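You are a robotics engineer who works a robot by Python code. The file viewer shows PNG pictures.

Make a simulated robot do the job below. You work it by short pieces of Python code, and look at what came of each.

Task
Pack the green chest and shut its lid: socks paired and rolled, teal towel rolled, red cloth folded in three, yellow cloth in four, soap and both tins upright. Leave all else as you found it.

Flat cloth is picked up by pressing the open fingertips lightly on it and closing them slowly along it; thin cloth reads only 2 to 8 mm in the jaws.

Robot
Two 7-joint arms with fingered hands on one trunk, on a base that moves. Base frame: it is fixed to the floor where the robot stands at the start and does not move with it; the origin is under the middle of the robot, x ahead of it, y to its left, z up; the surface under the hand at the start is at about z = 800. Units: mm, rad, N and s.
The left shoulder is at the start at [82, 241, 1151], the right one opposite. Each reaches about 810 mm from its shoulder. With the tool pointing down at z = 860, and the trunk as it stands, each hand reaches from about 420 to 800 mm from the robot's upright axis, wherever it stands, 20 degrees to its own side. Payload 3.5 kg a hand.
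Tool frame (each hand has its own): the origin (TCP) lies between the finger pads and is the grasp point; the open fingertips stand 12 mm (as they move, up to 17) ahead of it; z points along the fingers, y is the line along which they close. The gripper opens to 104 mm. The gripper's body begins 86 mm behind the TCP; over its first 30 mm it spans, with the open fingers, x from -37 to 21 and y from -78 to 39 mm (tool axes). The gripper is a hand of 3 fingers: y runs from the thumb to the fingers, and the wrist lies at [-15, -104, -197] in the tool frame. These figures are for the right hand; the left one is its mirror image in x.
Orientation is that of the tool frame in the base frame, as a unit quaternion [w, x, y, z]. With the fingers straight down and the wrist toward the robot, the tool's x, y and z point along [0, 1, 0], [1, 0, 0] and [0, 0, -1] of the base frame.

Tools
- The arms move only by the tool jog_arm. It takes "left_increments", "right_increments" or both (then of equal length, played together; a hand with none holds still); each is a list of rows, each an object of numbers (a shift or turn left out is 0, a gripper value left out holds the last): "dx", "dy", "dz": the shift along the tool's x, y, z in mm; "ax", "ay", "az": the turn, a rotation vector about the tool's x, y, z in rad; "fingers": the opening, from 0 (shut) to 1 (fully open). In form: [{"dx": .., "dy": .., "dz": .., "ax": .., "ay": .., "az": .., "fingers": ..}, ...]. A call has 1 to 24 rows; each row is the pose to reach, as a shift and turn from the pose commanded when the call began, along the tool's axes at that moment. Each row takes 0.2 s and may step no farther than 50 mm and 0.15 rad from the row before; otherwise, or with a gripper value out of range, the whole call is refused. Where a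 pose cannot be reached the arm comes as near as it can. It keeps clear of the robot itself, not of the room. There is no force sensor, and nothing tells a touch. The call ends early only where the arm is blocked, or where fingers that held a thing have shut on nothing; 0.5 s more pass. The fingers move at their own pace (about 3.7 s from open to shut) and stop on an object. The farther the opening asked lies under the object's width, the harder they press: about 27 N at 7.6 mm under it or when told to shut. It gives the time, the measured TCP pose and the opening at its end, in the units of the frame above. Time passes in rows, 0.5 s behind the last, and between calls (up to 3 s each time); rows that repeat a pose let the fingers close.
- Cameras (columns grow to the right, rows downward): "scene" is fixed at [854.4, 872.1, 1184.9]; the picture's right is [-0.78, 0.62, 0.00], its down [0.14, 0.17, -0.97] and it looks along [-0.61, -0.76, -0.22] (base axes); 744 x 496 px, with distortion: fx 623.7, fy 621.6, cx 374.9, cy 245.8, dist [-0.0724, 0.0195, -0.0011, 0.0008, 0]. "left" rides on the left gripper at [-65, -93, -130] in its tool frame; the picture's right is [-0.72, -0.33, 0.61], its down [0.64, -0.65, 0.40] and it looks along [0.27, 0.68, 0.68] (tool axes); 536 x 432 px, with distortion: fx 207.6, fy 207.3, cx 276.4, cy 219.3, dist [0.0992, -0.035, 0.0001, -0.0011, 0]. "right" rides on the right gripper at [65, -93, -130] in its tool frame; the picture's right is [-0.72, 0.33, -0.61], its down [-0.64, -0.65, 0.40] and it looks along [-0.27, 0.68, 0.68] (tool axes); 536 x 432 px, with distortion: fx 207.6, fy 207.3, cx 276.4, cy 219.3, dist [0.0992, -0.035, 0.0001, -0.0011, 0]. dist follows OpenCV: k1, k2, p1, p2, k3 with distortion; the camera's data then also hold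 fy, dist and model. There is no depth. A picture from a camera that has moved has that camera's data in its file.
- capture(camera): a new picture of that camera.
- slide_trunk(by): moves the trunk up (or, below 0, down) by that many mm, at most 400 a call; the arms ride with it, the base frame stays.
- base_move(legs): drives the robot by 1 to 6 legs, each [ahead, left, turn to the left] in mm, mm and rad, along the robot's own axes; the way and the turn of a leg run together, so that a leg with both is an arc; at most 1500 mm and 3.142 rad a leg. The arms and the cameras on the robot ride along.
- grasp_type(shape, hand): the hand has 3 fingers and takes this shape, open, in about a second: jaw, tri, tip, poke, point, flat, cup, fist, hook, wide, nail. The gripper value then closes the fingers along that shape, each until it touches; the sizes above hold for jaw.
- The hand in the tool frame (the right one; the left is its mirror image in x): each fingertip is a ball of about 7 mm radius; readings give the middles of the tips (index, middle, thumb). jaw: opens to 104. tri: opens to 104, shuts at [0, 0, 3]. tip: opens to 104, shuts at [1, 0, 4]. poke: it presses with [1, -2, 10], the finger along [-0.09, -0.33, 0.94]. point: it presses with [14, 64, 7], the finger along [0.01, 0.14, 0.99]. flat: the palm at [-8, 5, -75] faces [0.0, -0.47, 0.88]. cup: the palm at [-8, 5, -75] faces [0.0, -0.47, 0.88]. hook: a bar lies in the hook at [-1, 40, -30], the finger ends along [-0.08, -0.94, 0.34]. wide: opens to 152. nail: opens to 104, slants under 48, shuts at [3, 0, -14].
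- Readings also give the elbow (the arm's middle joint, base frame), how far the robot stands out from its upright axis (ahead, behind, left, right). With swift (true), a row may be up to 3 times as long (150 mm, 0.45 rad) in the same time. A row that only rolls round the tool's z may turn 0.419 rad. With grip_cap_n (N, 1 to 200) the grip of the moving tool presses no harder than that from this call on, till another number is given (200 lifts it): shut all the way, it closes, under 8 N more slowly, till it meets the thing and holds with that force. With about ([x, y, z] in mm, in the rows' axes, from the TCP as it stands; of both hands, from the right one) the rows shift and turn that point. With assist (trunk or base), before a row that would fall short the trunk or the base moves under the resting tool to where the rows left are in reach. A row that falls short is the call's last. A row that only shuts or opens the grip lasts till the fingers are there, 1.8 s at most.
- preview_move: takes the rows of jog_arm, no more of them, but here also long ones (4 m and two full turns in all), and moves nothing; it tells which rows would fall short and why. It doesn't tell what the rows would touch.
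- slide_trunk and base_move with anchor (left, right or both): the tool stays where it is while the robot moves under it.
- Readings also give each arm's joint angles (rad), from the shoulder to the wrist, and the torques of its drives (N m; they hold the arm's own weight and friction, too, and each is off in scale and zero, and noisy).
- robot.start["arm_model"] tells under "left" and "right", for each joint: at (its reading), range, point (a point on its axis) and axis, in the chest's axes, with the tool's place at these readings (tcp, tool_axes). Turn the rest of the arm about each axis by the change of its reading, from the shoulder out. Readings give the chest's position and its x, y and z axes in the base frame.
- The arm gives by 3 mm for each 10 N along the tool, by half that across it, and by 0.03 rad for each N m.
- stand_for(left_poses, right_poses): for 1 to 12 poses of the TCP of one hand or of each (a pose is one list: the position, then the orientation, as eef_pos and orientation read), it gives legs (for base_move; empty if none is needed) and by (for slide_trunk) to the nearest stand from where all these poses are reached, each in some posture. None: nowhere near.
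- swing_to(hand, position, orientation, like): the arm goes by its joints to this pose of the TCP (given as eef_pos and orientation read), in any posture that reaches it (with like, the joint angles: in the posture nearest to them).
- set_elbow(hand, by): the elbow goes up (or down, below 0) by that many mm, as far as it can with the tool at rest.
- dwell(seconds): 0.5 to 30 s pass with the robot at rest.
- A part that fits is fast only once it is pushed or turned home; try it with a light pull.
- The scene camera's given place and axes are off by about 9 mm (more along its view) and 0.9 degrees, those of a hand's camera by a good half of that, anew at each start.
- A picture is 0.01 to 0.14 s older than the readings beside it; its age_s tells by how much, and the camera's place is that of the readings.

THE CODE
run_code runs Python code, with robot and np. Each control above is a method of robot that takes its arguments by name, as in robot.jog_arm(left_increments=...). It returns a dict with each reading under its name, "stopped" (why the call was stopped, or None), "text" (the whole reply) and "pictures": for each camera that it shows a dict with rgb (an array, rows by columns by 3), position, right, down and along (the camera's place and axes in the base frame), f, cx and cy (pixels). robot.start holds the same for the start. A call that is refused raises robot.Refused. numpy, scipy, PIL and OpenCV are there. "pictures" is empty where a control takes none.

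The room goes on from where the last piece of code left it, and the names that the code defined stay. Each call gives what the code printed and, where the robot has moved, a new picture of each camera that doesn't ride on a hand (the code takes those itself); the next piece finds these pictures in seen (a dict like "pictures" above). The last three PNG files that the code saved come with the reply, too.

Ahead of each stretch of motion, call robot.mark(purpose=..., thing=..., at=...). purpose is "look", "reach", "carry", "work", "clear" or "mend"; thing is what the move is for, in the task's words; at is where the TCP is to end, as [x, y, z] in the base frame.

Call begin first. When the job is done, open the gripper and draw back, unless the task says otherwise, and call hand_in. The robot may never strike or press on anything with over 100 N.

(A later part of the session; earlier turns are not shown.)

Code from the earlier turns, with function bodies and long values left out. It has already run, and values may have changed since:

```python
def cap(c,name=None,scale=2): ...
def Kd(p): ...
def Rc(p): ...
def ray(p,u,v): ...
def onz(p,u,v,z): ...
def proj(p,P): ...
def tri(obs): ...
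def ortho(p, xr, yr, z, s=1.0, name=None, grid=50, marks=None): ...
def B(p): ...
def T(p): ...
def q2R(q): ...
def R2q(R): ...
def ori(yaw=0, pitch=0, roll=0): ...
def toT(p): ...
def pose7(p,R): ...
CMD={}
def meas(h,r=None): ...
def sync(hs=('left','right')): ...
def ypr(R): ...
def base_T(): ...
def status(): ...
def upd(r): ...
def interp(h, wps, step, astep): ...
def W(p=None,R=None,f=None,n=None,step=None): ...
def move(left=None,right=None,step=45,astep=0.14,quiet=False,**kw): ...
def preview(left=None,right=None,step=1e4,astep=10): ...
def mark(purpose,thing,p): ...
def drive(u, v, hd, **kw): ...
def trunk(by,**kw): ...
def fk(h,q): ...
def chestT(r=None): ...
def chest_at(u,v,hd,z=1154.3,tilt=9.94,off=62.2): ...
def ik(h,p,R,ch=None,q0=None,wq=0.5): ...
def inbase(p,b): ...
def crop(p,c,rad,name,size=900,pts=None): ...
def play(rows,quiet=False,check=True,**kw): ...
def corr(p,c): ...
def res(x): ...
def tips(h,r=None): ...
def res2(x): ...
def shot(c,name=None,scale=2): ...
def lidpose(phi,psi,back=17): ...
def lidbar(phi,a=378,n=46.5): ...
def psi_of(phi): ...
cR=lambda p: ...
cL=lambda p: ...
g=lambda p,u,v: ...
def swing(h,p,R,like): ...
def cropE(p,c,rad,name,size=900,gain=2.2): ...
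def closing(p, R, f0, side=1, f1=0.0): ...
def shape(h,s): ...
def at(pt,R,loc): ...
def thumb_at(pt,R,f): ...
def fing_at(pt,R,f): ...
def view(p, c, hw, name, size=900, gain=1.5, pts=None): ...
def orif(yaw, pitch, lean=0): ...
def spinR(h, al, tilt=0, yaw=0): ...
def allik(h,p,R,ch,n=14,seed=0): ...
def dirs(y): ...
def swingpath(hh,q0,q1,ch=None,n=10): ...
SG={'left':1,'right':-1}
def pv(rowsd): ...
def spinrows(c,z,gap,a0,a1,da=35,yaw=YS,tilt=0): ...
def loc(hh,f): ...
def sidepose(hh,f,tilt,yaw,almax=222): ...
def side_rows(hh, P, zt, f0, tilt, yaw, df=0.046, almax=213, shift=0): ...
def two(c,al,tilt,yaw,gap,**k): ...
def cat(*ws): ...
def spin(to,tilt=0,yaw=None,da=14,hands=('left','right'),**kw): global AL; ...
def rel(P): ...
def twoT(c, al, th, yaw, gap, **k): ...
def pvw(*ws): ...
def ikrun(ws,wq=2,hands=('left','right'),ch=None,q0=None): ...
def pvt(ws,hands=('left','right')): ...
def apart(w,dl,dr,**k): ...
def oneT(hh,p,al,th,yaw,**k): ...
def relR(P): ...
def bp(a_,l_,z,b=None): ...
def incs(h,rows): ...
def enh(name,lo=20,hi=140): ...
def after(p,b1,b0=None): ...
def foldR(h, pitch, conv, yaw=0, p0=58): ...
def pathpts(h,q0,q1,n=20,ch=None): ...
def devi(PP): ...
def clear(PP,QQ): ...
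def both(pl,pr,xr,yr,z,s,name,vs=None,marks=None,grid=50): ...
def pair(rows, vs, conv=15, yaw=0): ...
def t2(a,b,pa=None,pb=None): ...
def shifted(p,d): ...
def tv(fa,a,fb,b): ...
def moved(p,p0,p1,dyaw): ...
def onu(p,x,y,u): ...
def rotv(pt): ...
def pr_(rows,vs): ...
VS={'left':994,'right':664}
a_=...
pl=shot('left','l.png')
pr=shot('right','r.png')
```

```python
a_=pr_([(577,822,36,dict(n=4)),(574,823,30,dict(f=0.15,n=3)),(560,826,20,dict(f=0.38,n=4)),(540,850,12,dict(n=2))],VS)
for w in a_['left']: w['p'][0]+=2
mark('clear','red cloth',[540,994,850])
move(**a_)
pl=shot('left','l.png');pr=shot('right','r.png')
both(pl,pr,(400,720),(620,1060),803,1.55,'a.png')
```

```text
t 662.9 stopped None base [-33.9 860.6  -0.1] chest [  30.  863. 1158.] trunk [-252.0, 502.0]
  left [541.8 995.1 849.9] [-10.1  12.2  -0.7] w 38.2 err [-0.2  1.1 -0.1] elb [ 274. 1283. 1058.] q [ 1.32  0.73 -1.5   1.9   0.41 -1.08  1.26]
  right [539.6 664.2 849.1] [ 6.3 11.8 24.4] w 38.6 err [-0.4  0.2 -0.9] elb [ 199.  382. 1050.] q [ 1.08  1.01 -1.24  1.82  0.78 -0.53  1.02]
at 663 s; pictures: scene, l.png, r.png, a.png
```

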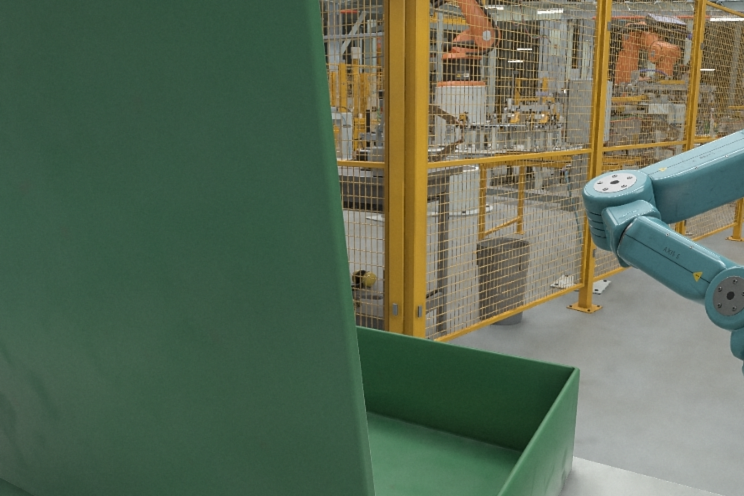

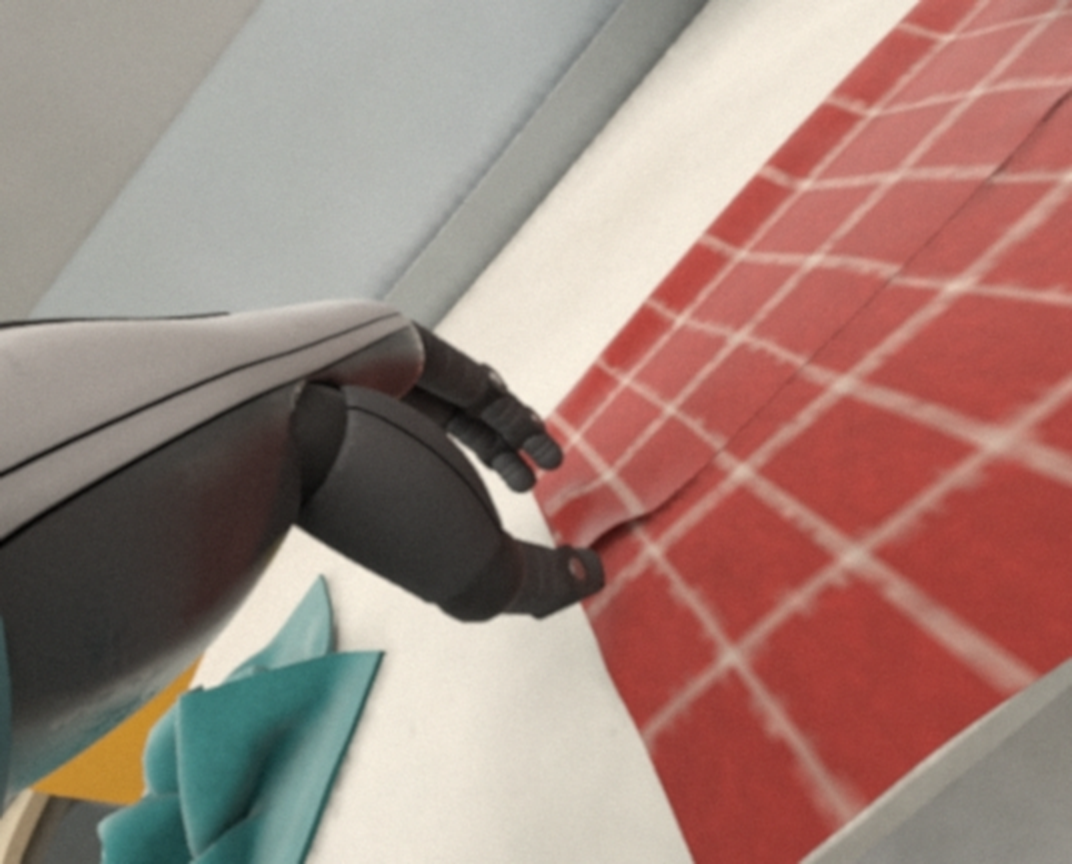

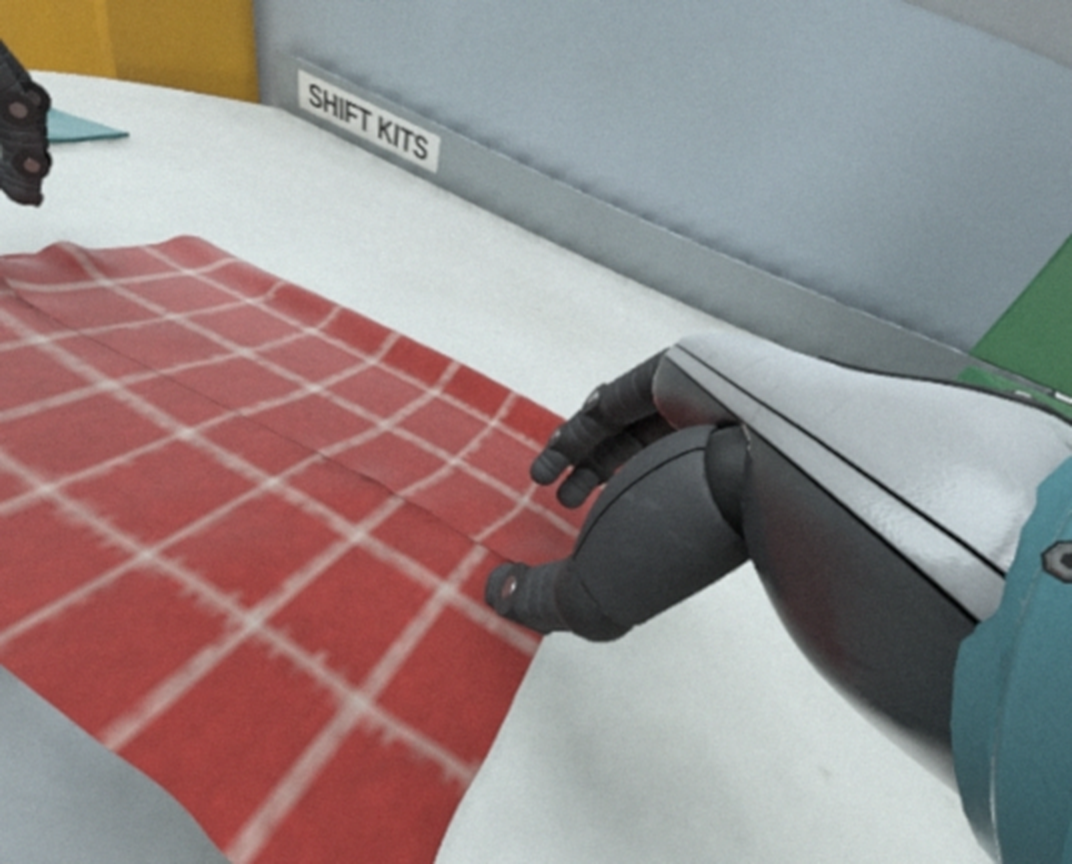

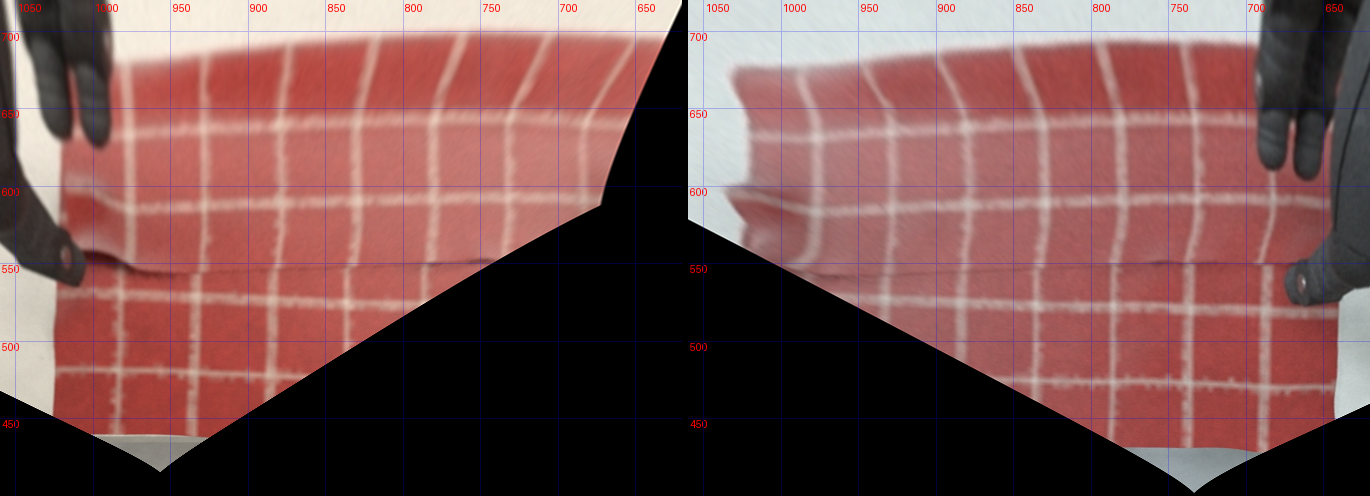

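```python
mark('work','red cloth',[474,995,811])
move(left=[W([503,995,825],ori(-8,1.2,0),n=4),W([503,995,810.8],n=3),W(n=1),W([476,995,810.8],n=4)],
     right=[W([493,672,825],ori(8,1.2,0),n=4),W([493,672,810.8],n=3),W(n=1),W([477,672,810.8],n=4)])
pl=shot('left','l.png');pr=shot('right','r.png')
both(pl,pr,(380,700),(620,1060),802,1.55,'a.png')
```

```text
t 665.8 stopped None base [-33.9 860.6  -0.1] chest [  30.  863. 1158.] trunk [-252.0, 502.0]
  left [476.8 996.  812.7] [-7.9  1.3 -0.1] w 39.0 err [0.8 1.  1.9] elb [ 270. 1284. 1049.] q [ 1.29  0.73 -1.54  2.    0.5  -1.23  1.31]
  right [476.8 672.8 812.7] [ 8.1  1.2 -0.2] w 39.4 err [-0.2  0.8  1.9] elb [ 225.  407. 1036.] q [ 1.12  0.89 -1.33  2.03  0.53 -1.17  1.1 ]
at 666 s; pictures: scene, l.png, r.png, a.png
```

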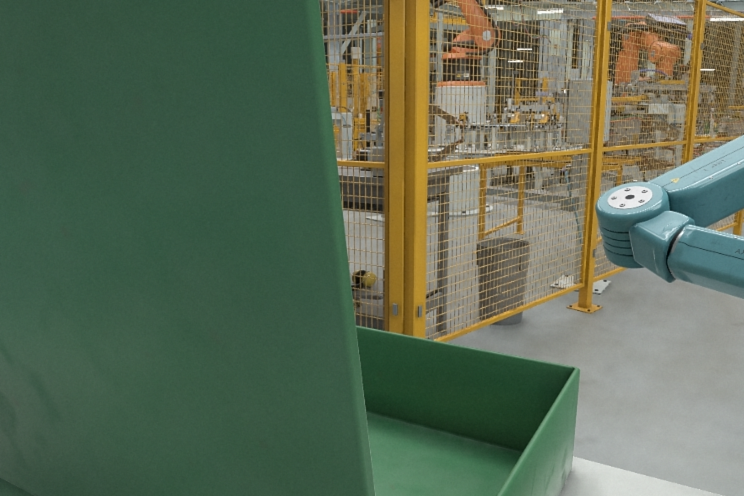

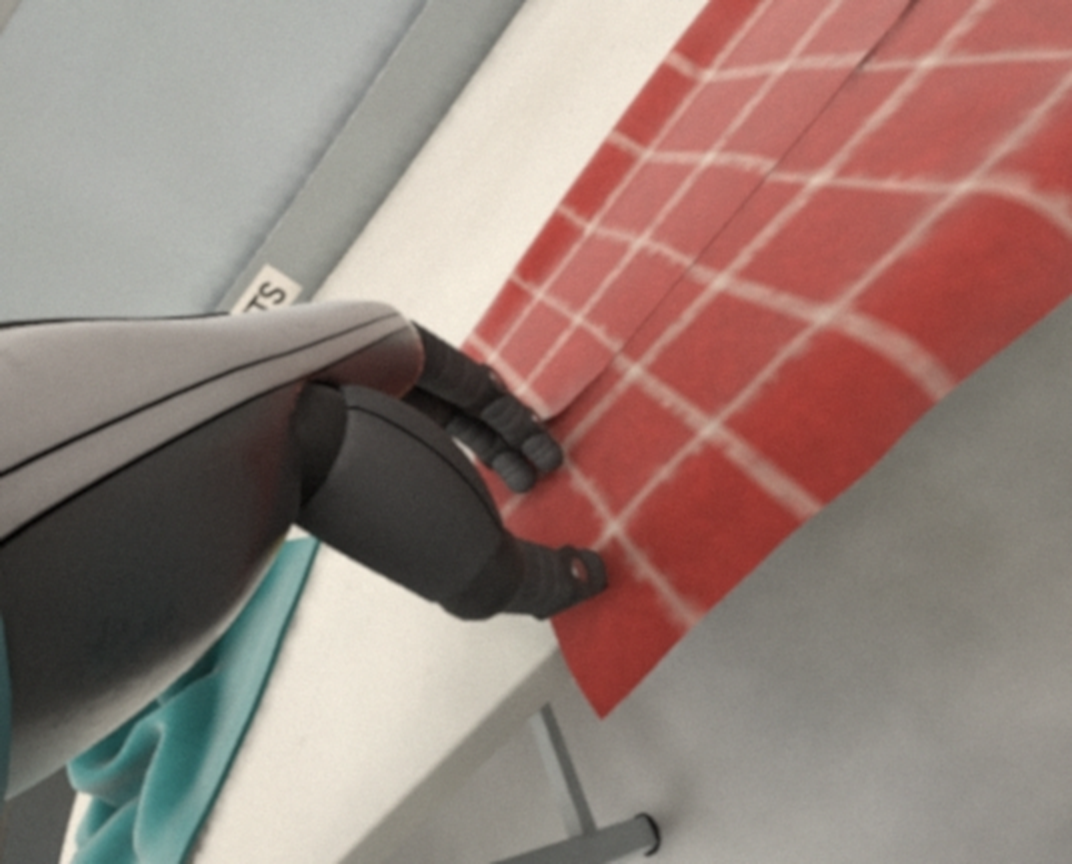

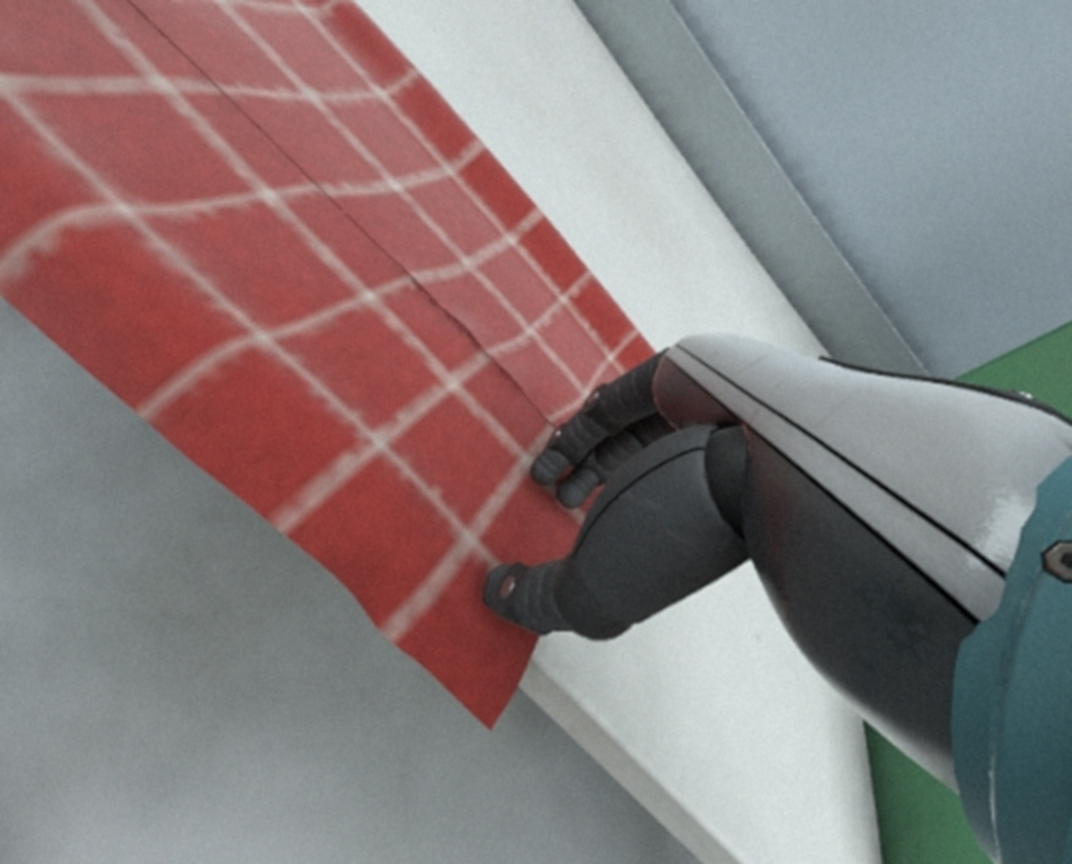

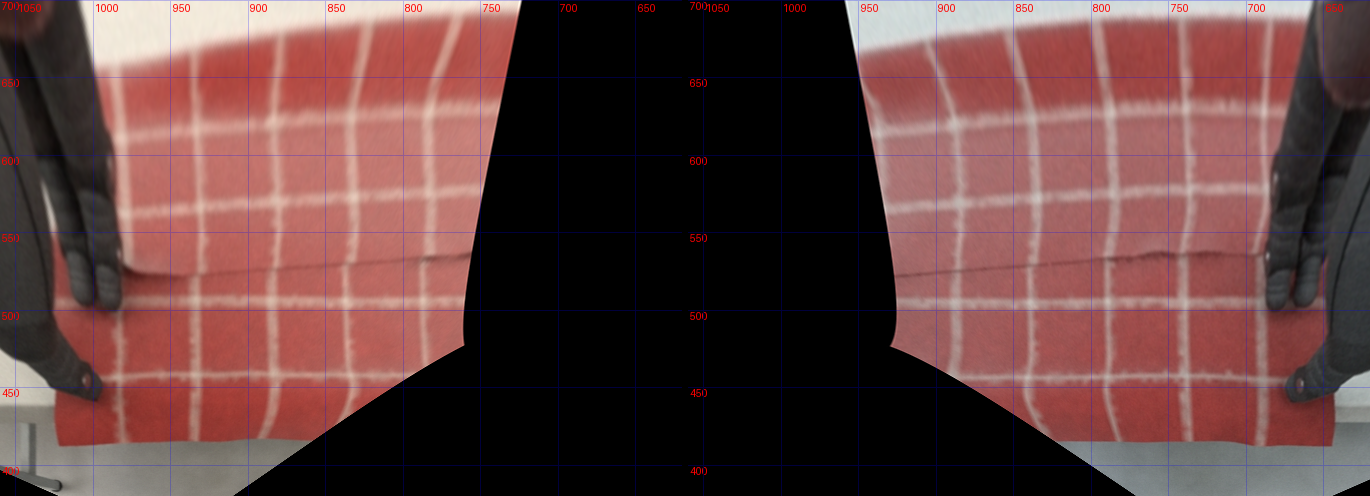

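```python
VS={'left':1002,'right':664}
mark('reach','red cloth',[433,1002,799])
a_=pair([(410,845,32,dict(f=0.45,n=4)),(385,822,54,dict(n=3)),(392,799,65,dict(n=2)),(433,799,65,dict(n=4))],VS,conv=10)
for h in SG: a_[h]=[W(CMD[h][0]+[-2,0,22],n=2)]+a_[h]
move(**a_)
pl=shot('left','l.png');pr=shot('right','r.png')
print(tips('left').round(1),tips('right').round(1))
```

```text
t 669.3 stopped None base [-33.9 860.6  -0.1] chest [  30.  863. 1158.] trunk [-252.0, 502.0]
  left [ 433.3 1003.2  798.4] [-12.6  64.8   3. ] w 45.6 err [ 0.3  1.2 -0.6] elb [ 181. 1284.  948.] q [ 0.76  0.73 -1.78  1.8  -1.38 -1.44  2.12]
  right [432.6 664.2 798.9] [12.6 64.6 -2.9] w 46.0 err [-0.4  0.2 -0.1] elb [120. 406. 955.] q [ 0.49  0.89 -1.43  1.82 -1.55 -1.23  2.24]
[[ 448.2  993.9  823.8]
 [ 451.6 1010.6  824.9]
 [ 422.9 1006.2  769.6]] [[448.1 673.8 824.5]
 [450.4 656.3 824.2]
 [422.6 662.2 769.4]]
at 669 s; pictures: scene, l.png, r.png
```

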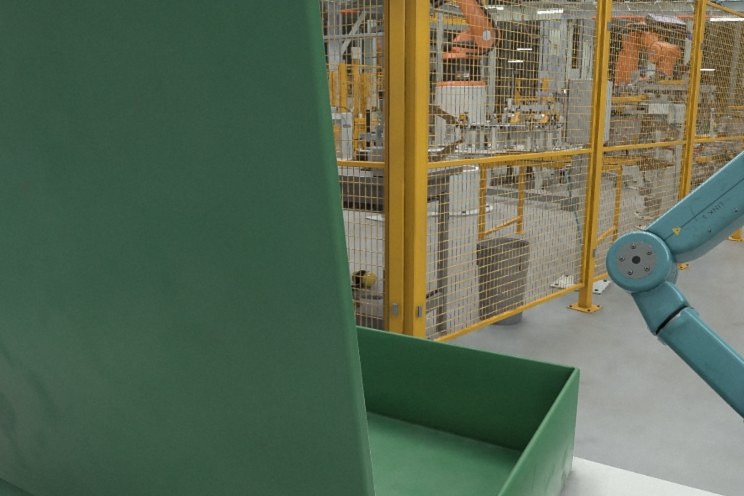

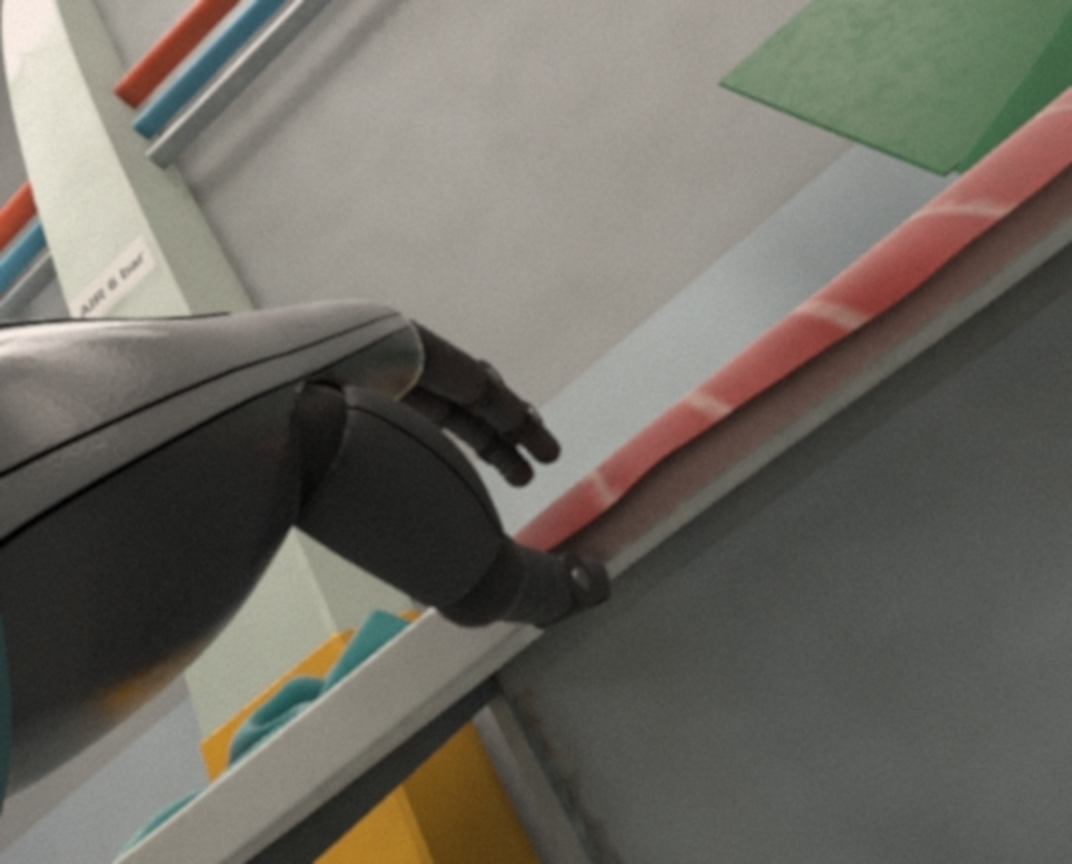

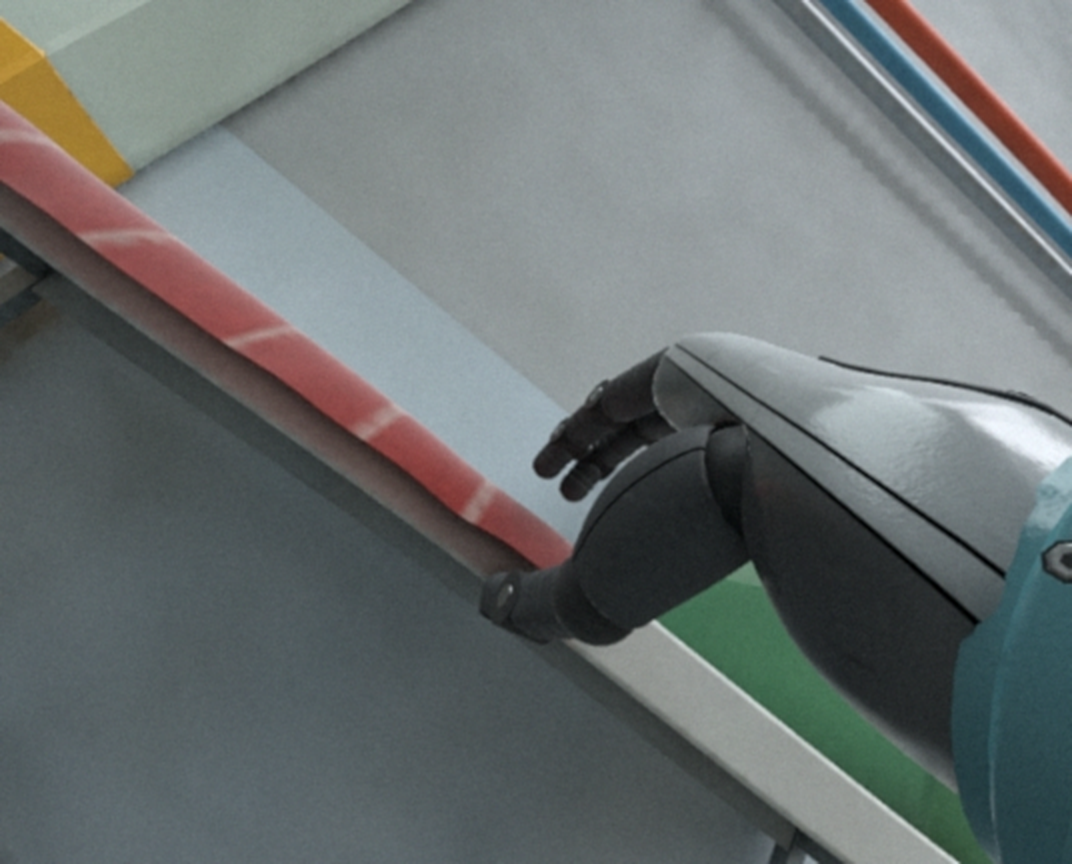

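```python
move(**pair([(424.5,805,65,dict(f=0.0,n=9)),(424.5,805,65,dict(f=0.0,n=1))],VS,conv=10),grip_cap_n=10)
def arc(h,pts,v,conv=10): return [W([u,v,z],foldR(h,pt,conv),n=n) for u,z,pt,n in pts]
mark('work','red cloth',[572,1001,842])
move(left=arc('left',[(430,820,60,2),(462,846,42,3),(510,868,18,4),(548,860,0,3),(572,842,-12,3)],1001),
     right=arc('right',[(430,820,60,2),(466,850,42,3),(522,878,18,4),(568,866,0,3),(597,843,-12,3)],665))
pl=shot('left','l.png');pr=shot('right','r.png')
both(pl,pr,(440,720),(620,1060),805,1.55,'a.png')
```

```text
t 671.8 stopped None base [-33.9 860.6  -0.1] chest [  30.  863. 1158.] trunk [-252.0, 502.0]
  left [ 424.6 1004.1  804. ] [-12.6  64.7   3. ] w 0.0 err [ 0.1  2.1 -1. ] elb [ 176. 1287.  950.] q [ 0.75  0.75 -1.78  1.84 -1.39 -1.45  2.09]
  right [424.3 664.7 804.9] [12.9 64.7 -3.2] w 0.0 err [-0.2  0.7 -0.1] elb [115. 403. 958.] q [ 0.48  0.91 -1.43  1.86 -1.55 -1.24  2.21]
t 675.6 stopped None base [-34.  860.6  -0.1] chest [  30.  863. 1159.] trunk [-252.0, 502.0]
  left [ 572.5 1002.1  841.6] [ -5.6 -11.2  -9.6] w 0.0 err [ 0.5  1.1 -0.4] elb [ 310. 1246. 1093.] q [ 1.5   0.58 -1.55  1.43  1.15 -1.02  0.91]
  right [596.9 665.4 842.6] [  5.4 -11.6   9.4] w 0.0 err [-0.1  0.4 -0.4] elb [ 299.  470. 1078.] q [ 1.42  0.62 -1.38  1.28  1.2  -1.05  0.65]
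at 676 s; pictures: scene, l.png, r.png, a.png
```

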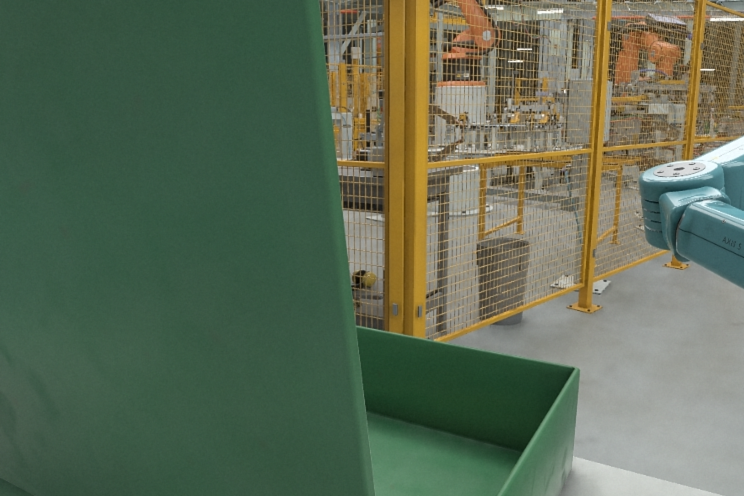

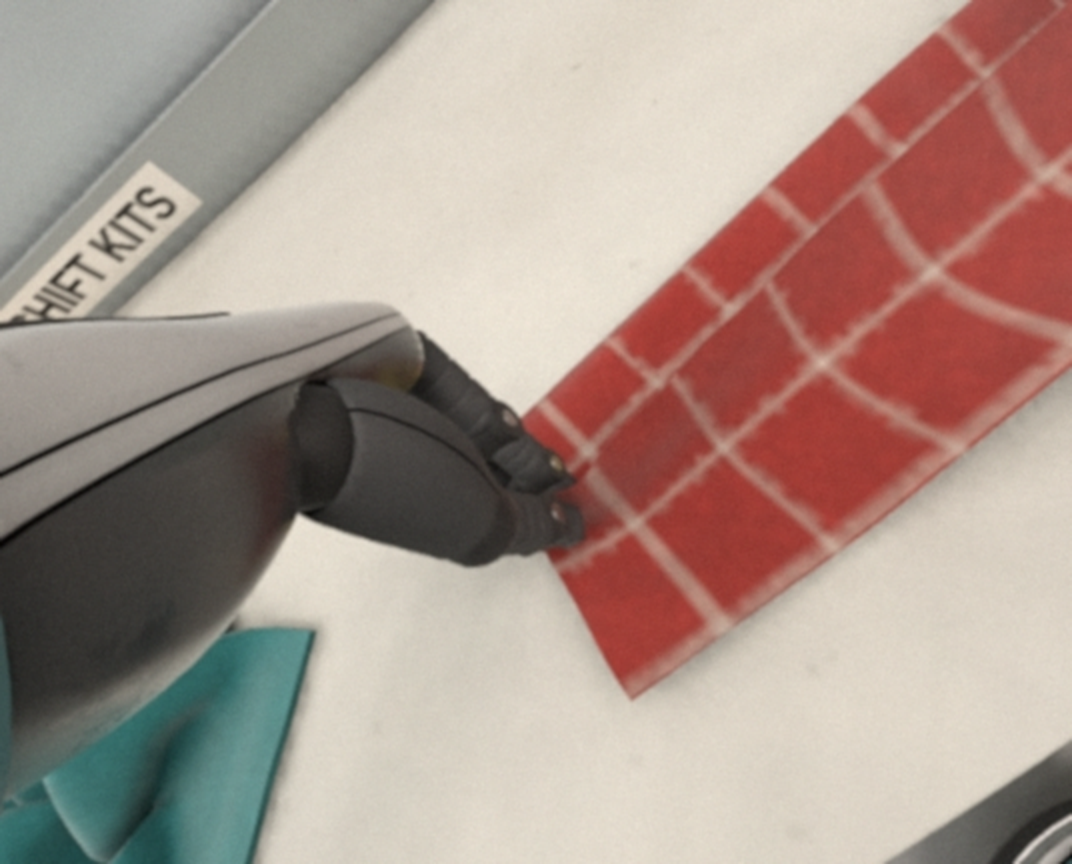

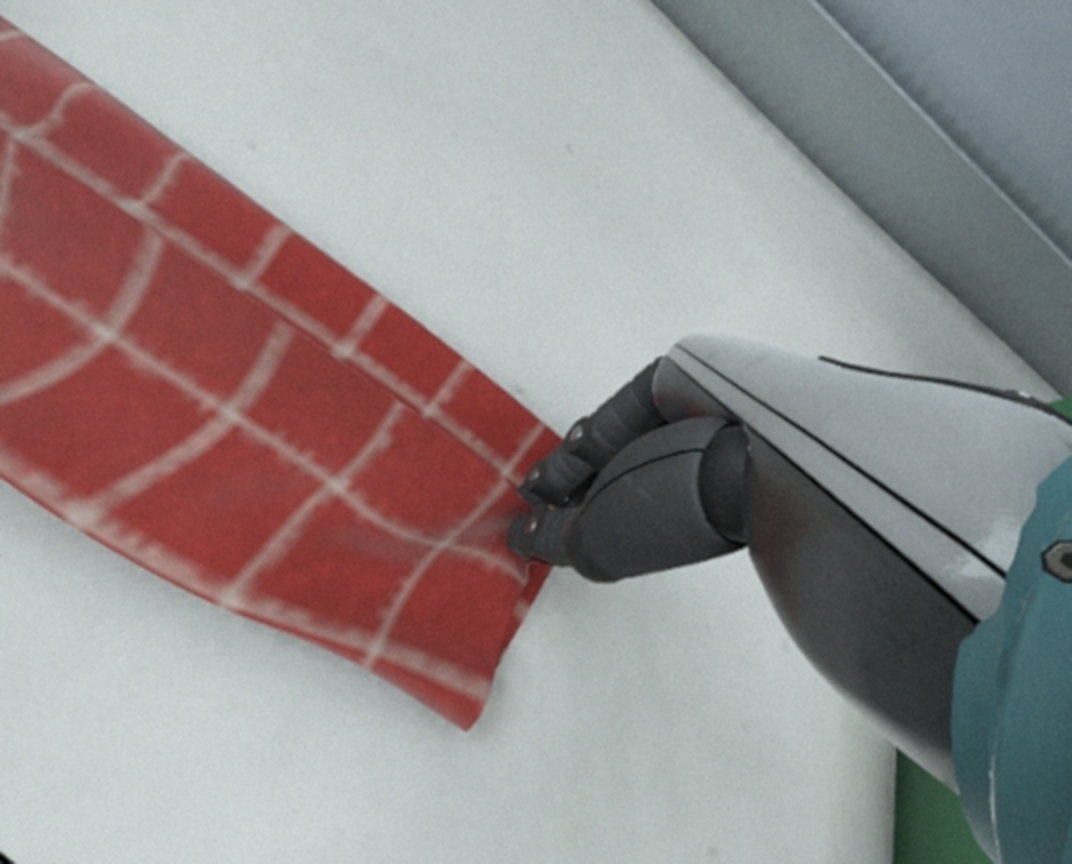

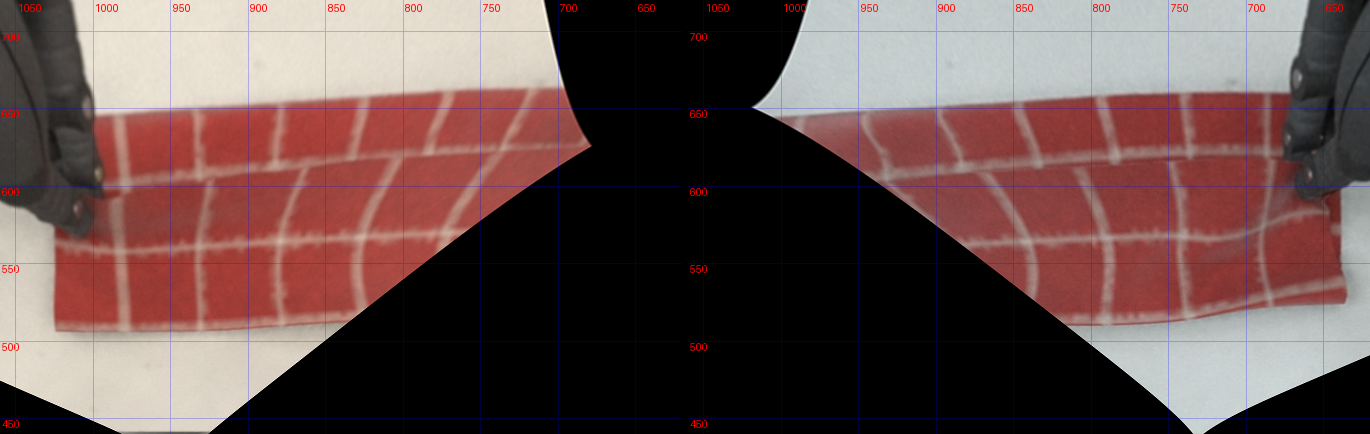

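```python
status()
import inspect
pl=shot('left','l.png'); pr=shot('right','r.png')
both(pl,pr,(420,760),(580,1100),808,2.0,'a.png')
```

```text
t 675.6 stopped None base [-34.  860.6  -0.1] chest [  30.  863. 1159.] trunk [-252.0, 502.0]
  left [ 572.5 1002.1  841.6] [ -5.6 -11.2  -9.6] w 0.0 err [ 0.5  1.1 -0.4] elb [ 310. 1246. 1093.] q [ 1.5   0.58 -1.55  1.43  1.15 -1.02  0.91]
  right [596.9 665.4 842.6] [  5.4 -11.6   9.4] w 0.0 err [-0.1  0.4 -0.4] elb [ 299.  470. 1078.] q [ 1.42  0.62 -1.38  1.28  1.2  -1.05  0.65]
at 676 s; pictures: l.png, r.png
```

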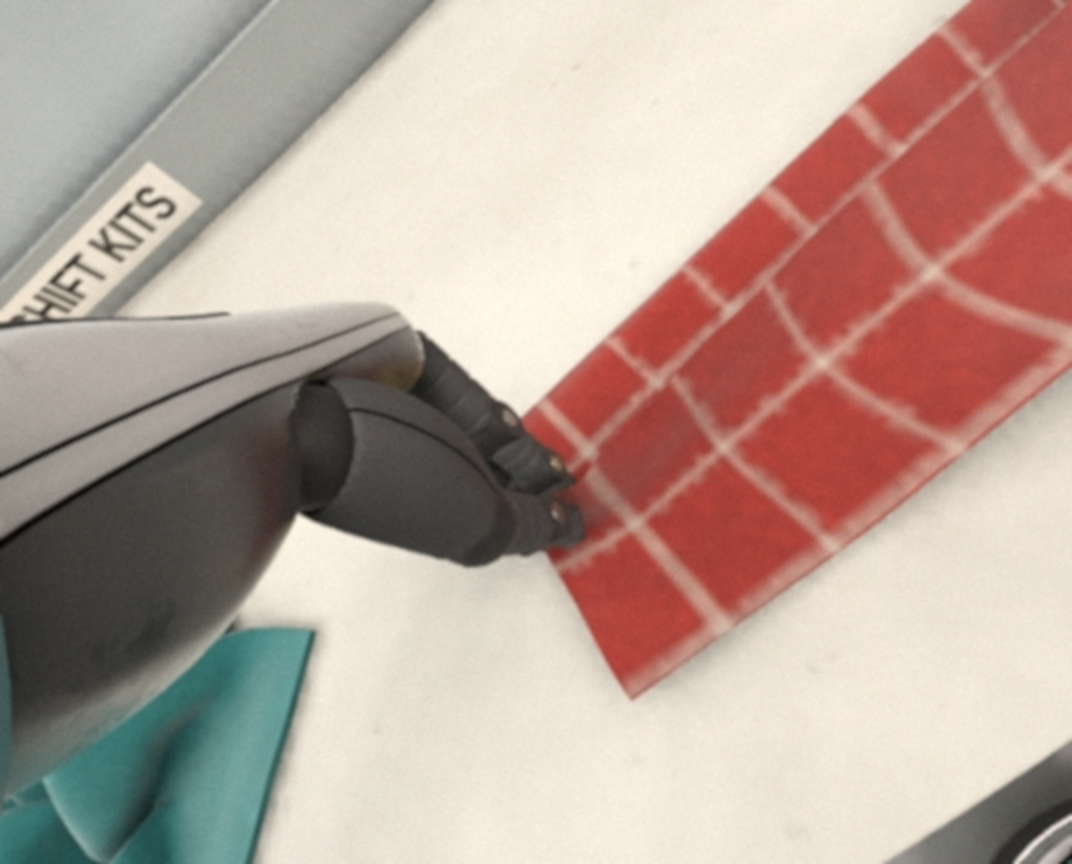

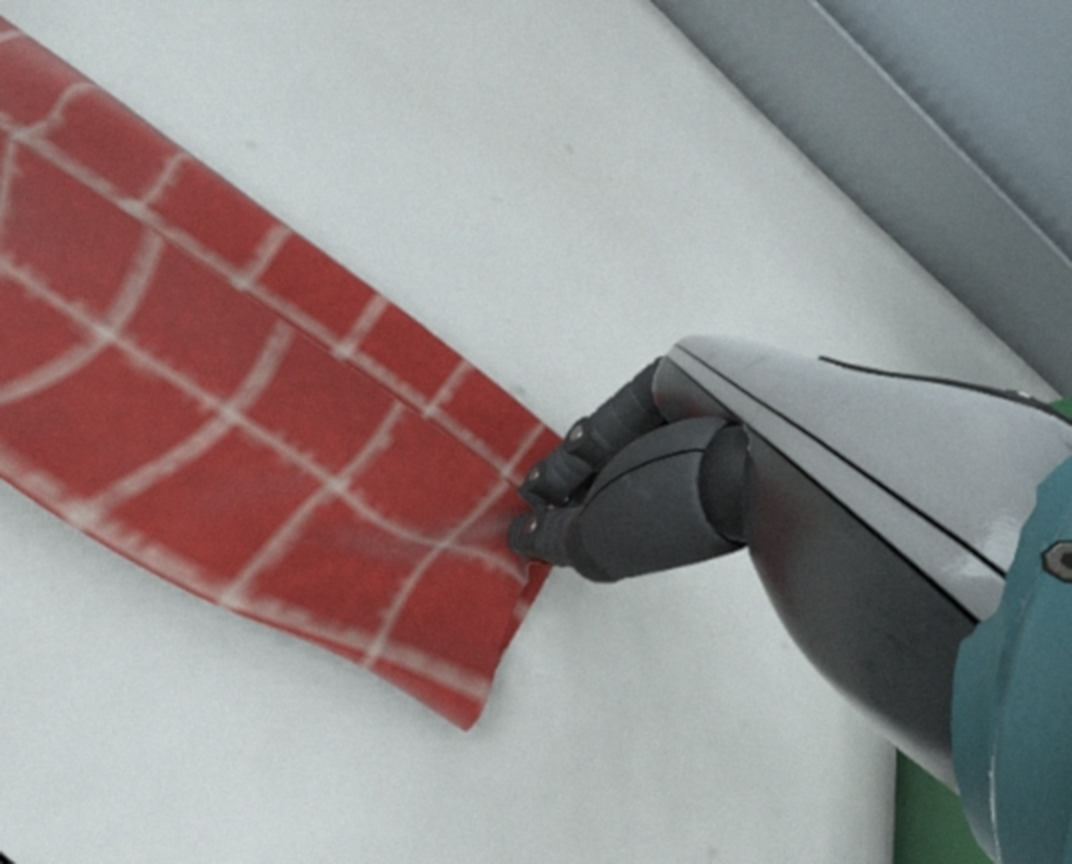

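```python
both(pl,pr,(420,760),(580,1100),808,1.6,'a.png')
```

```text
at 676 s; pictures: a.png
```

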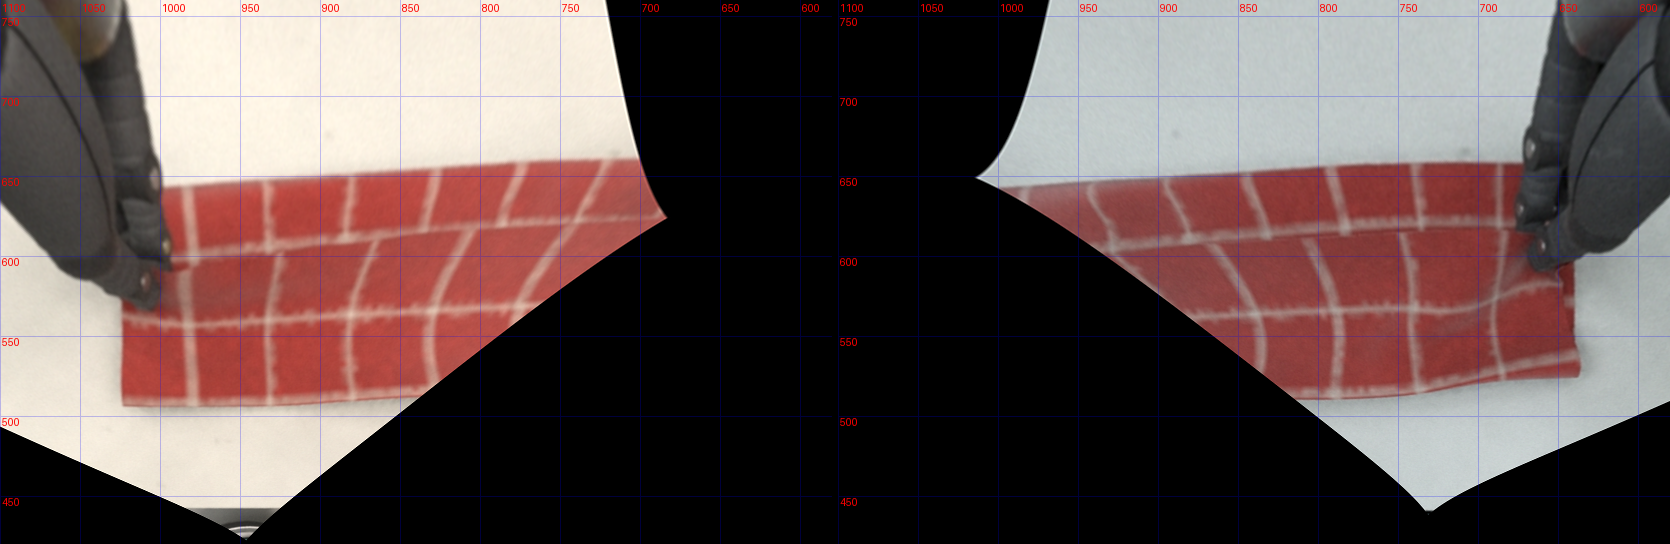

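```python
mark('work','red cloth',[598,833,820])
move(left=[W([585,1001,821],foldR('left',-20,10),n=3)],right=[W([611,665,821],foldR('right',-20,10),n=3)],grip_cap_n=10)
pl=shot('left'); pr=shot('right')
both(pl,pr,(420,760),(580,1100),808,1.6,'a.png')
print(tips('left').round(),tips('right').round())
```

```text
t 676.7 stopped None base [-33.9 860.6  -0.1] chest [  29.  863. 1159.] trunk [-252.0, 502.0]
  left [ 584.8 1002.   821.2] [ -5.8 -19.3 -10.3] w 0.0 err [-0.2  1.   0.2] elb [ 325. 1208. 1085.] q [ 1.48  0.45 -1.52  1.12  1.33 -1.07  0.69]
  right [610.7 665.8 821.2] [  5.8 -19.5  10.6] w 0.0 err [-0.3  0.8  0.2] elb [ 321.  518. 1074.] q [ 1.43  0.44 -1.35  0.91  1.34 -1.12  0.42]
[[ 586.  994.  818.]
 [ 586. 1012.  815.]
 [ 577. 1003.  819.]] [[612. 674. 817.]
 [609. 655. 816.]
 [604. 666. 820.]]
at 677 s; pictures: scene, a.png
```

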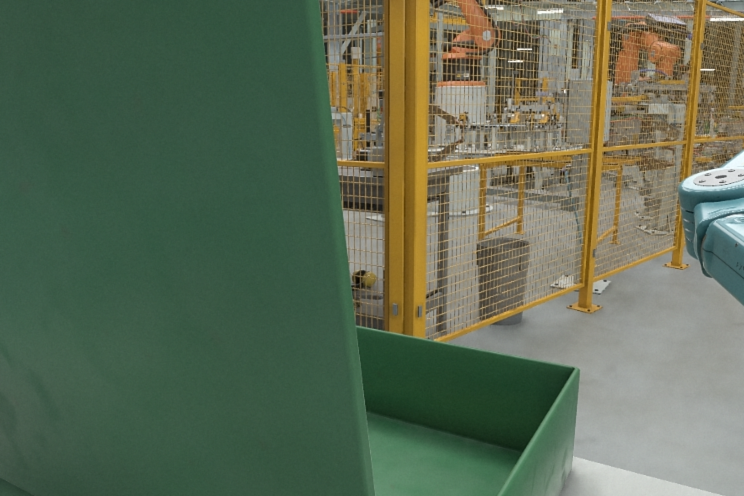

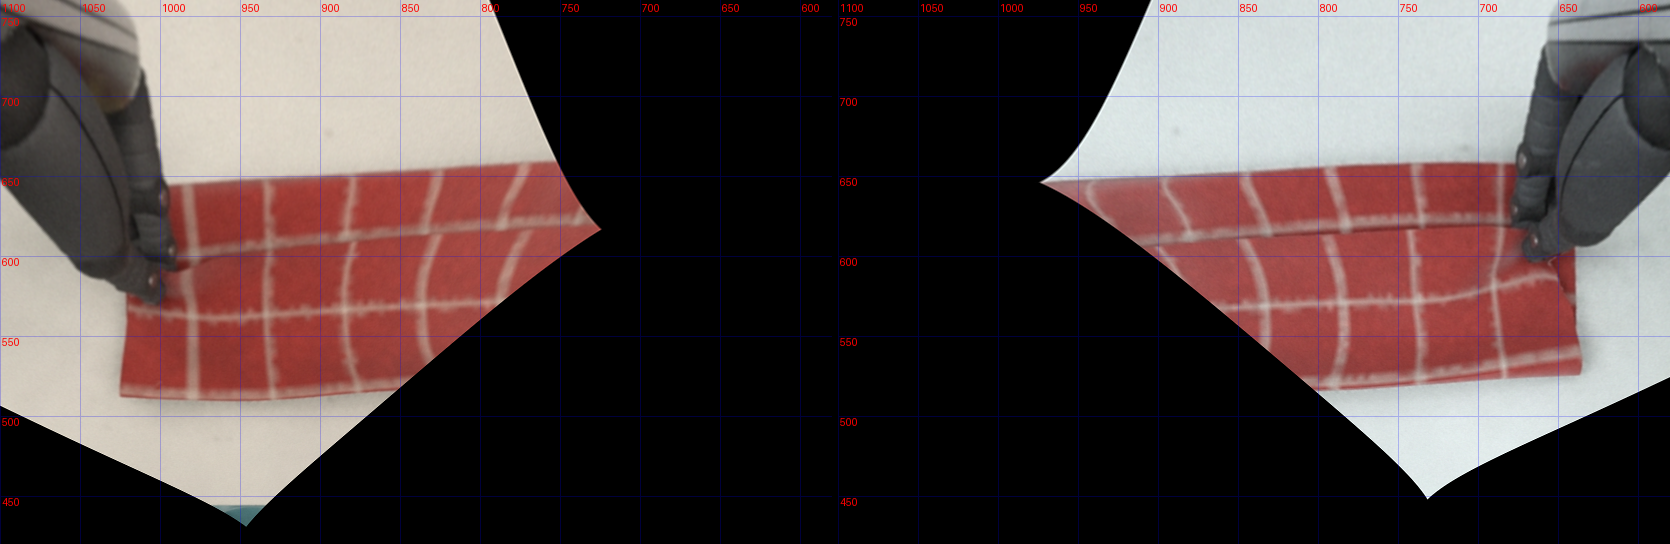

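```python
fa=view(pl,[580,860,808],110,'a.png',gain=1.1);fb=view(pr,[580,810,808],110,'b.png',gain=1.3)
print(np.round(pl['position']),np.round(pr['position']))
```

```text
[534. 968. 977.] [567. 700. 990.]
at 677 s; pictures: a.png, b.png
```

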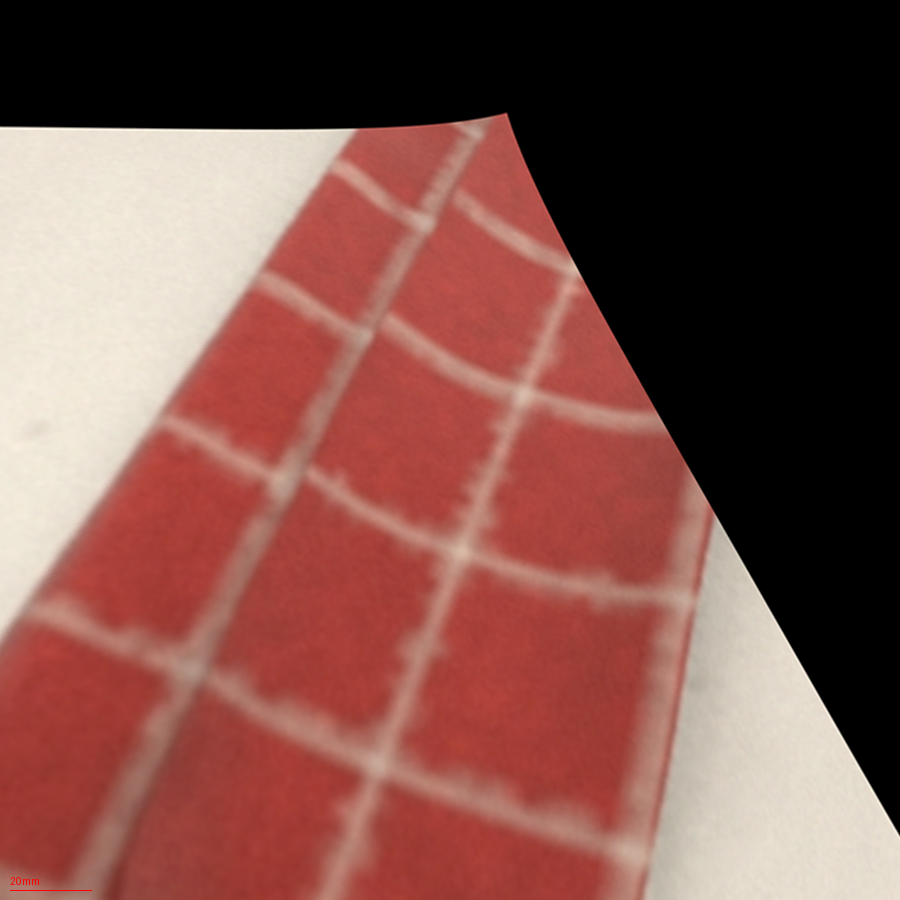

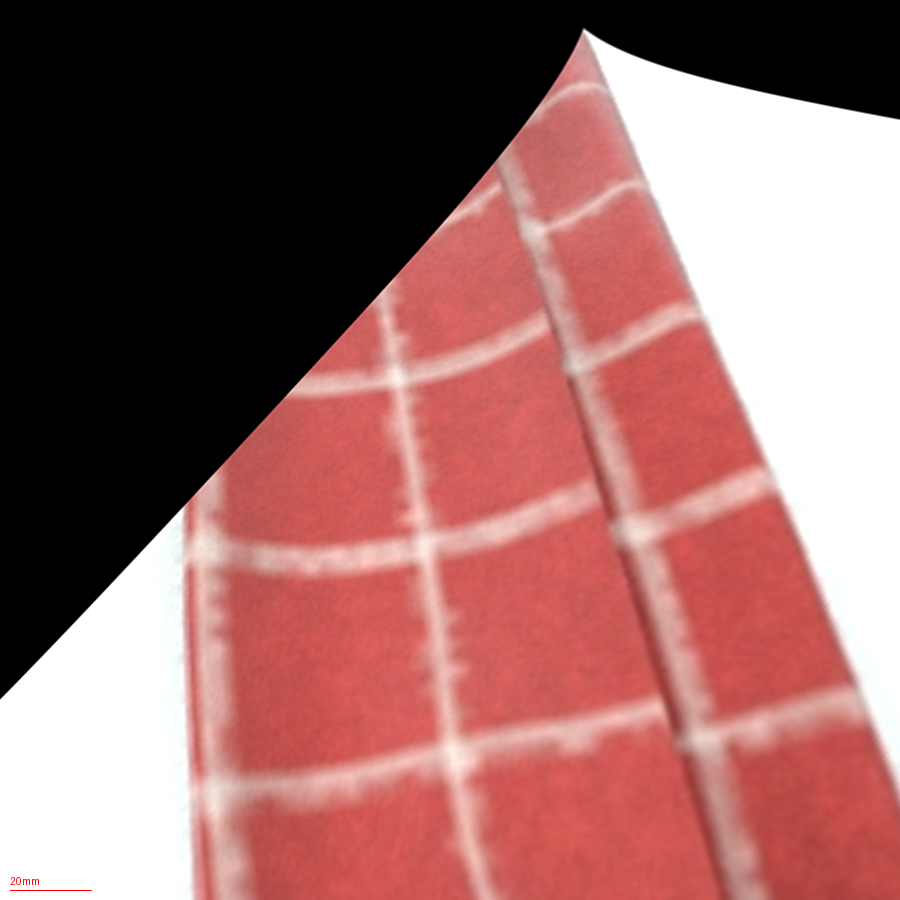

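```python
print('l1',tv(fa,(525,393),fb,(397,378)))
print('edge',tv(fa,(385,318),fb,(548,320)))
print('l6',tv(fa,(365,335),fb,(575,368)))
print('far',tv(fa,(262,276),fb,(698,313)))
print('l1 786',tv(fa,(575,270),fb,(425,545)),'edge',tv(fa,(455,195),fb,(597,488)),'l6',tv(fa,(428,225),fb,(630,535)))
for z in (808,814,820): print(z,onz(*fa(690,600),z).round(),onz(*fb(200,548),z).round(),onz(*fa(640,858),z).round(),onz(*fb(210,795),z).round())
```

```text
l1 (array([569., 835., 806.]), [[0.5, 0.2], [0.4, -0.3]])
edge (array([608., 837., 821.]), [[-0.1, -0.1], [-0.1, 0.1]])
l6 (array([616., 833., 806.]), [[0.6, 0.5], [0.4, -0.6]])
far (array([645., 835., 820.]), [[-0.5, -0.6], [-0.4, 0.7]])
l1 786 (array([572., 786., 806.]), [[0.5, 0.3], [0.4, -0.4]]) edge (array([610., 788., 822.]), [[-0.3, -0.2], [-0.2, 0.3]]) l6 (array([620., 784., 805.]), [[0.2, 0.2], [0.1, -0.2]])
808 [516. 876. 808.] [520. 791. 808.] [512. 930. 808.] [524. 737. 808.]
814 [517. 879. 814.] [522. 788. 814.] [513. 931. 814.] [525. 735. 814.]
820 [518. 883. 820.] [523. 785. 820.] [514. 933. 820.] [526. 734. 820.]
at 677 s; pictures: none, as the robot has not moved
```

```python
mark('work','red cloth',[620,833,823])
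move(left=[W([611,1001,823],foldR('left',-20,10),n=3)],right=[W([629,665,823],foldR('right',-20,10),n=3)],grip_cap_n=10)
pl=shot('left'); pr=shot('right')
both(pl,pr,(420,760),(580,1100),808,1.6,'c.png')
fa=view(pl,[590,860,808],110,'a.png',gain=1.1);fb=view(pr,[590,810,808],110,'b.png',gain=1.3)
```

```text
t 678.0 stopped None base [-33.9 860.6  -0.1] chest [  29.  863. 1159.] trunk [-252.0, 502.0]
  left [ 611.  1002.5  822.9] [ -5.8 -19.3 -10.3] w 0.0 err [ 0.   1.5 -0.1] elb [ 334. 1179. 1085.] q [ 1.49  0.35 -1.49  0.91  1.37 -1.08  0.56]
  right [628.6 665.7 822.5] [  5.8 -19.5  10.6] w 0.0 err [-0.4  0.7 -0.5] elb [ 331.  543. 1078.] q [ 1.45  0.36 -1.33  0.72  1.36 -1.12  0.31]
at 678 s; pictures: scene, c.png, a.png, b.png
```

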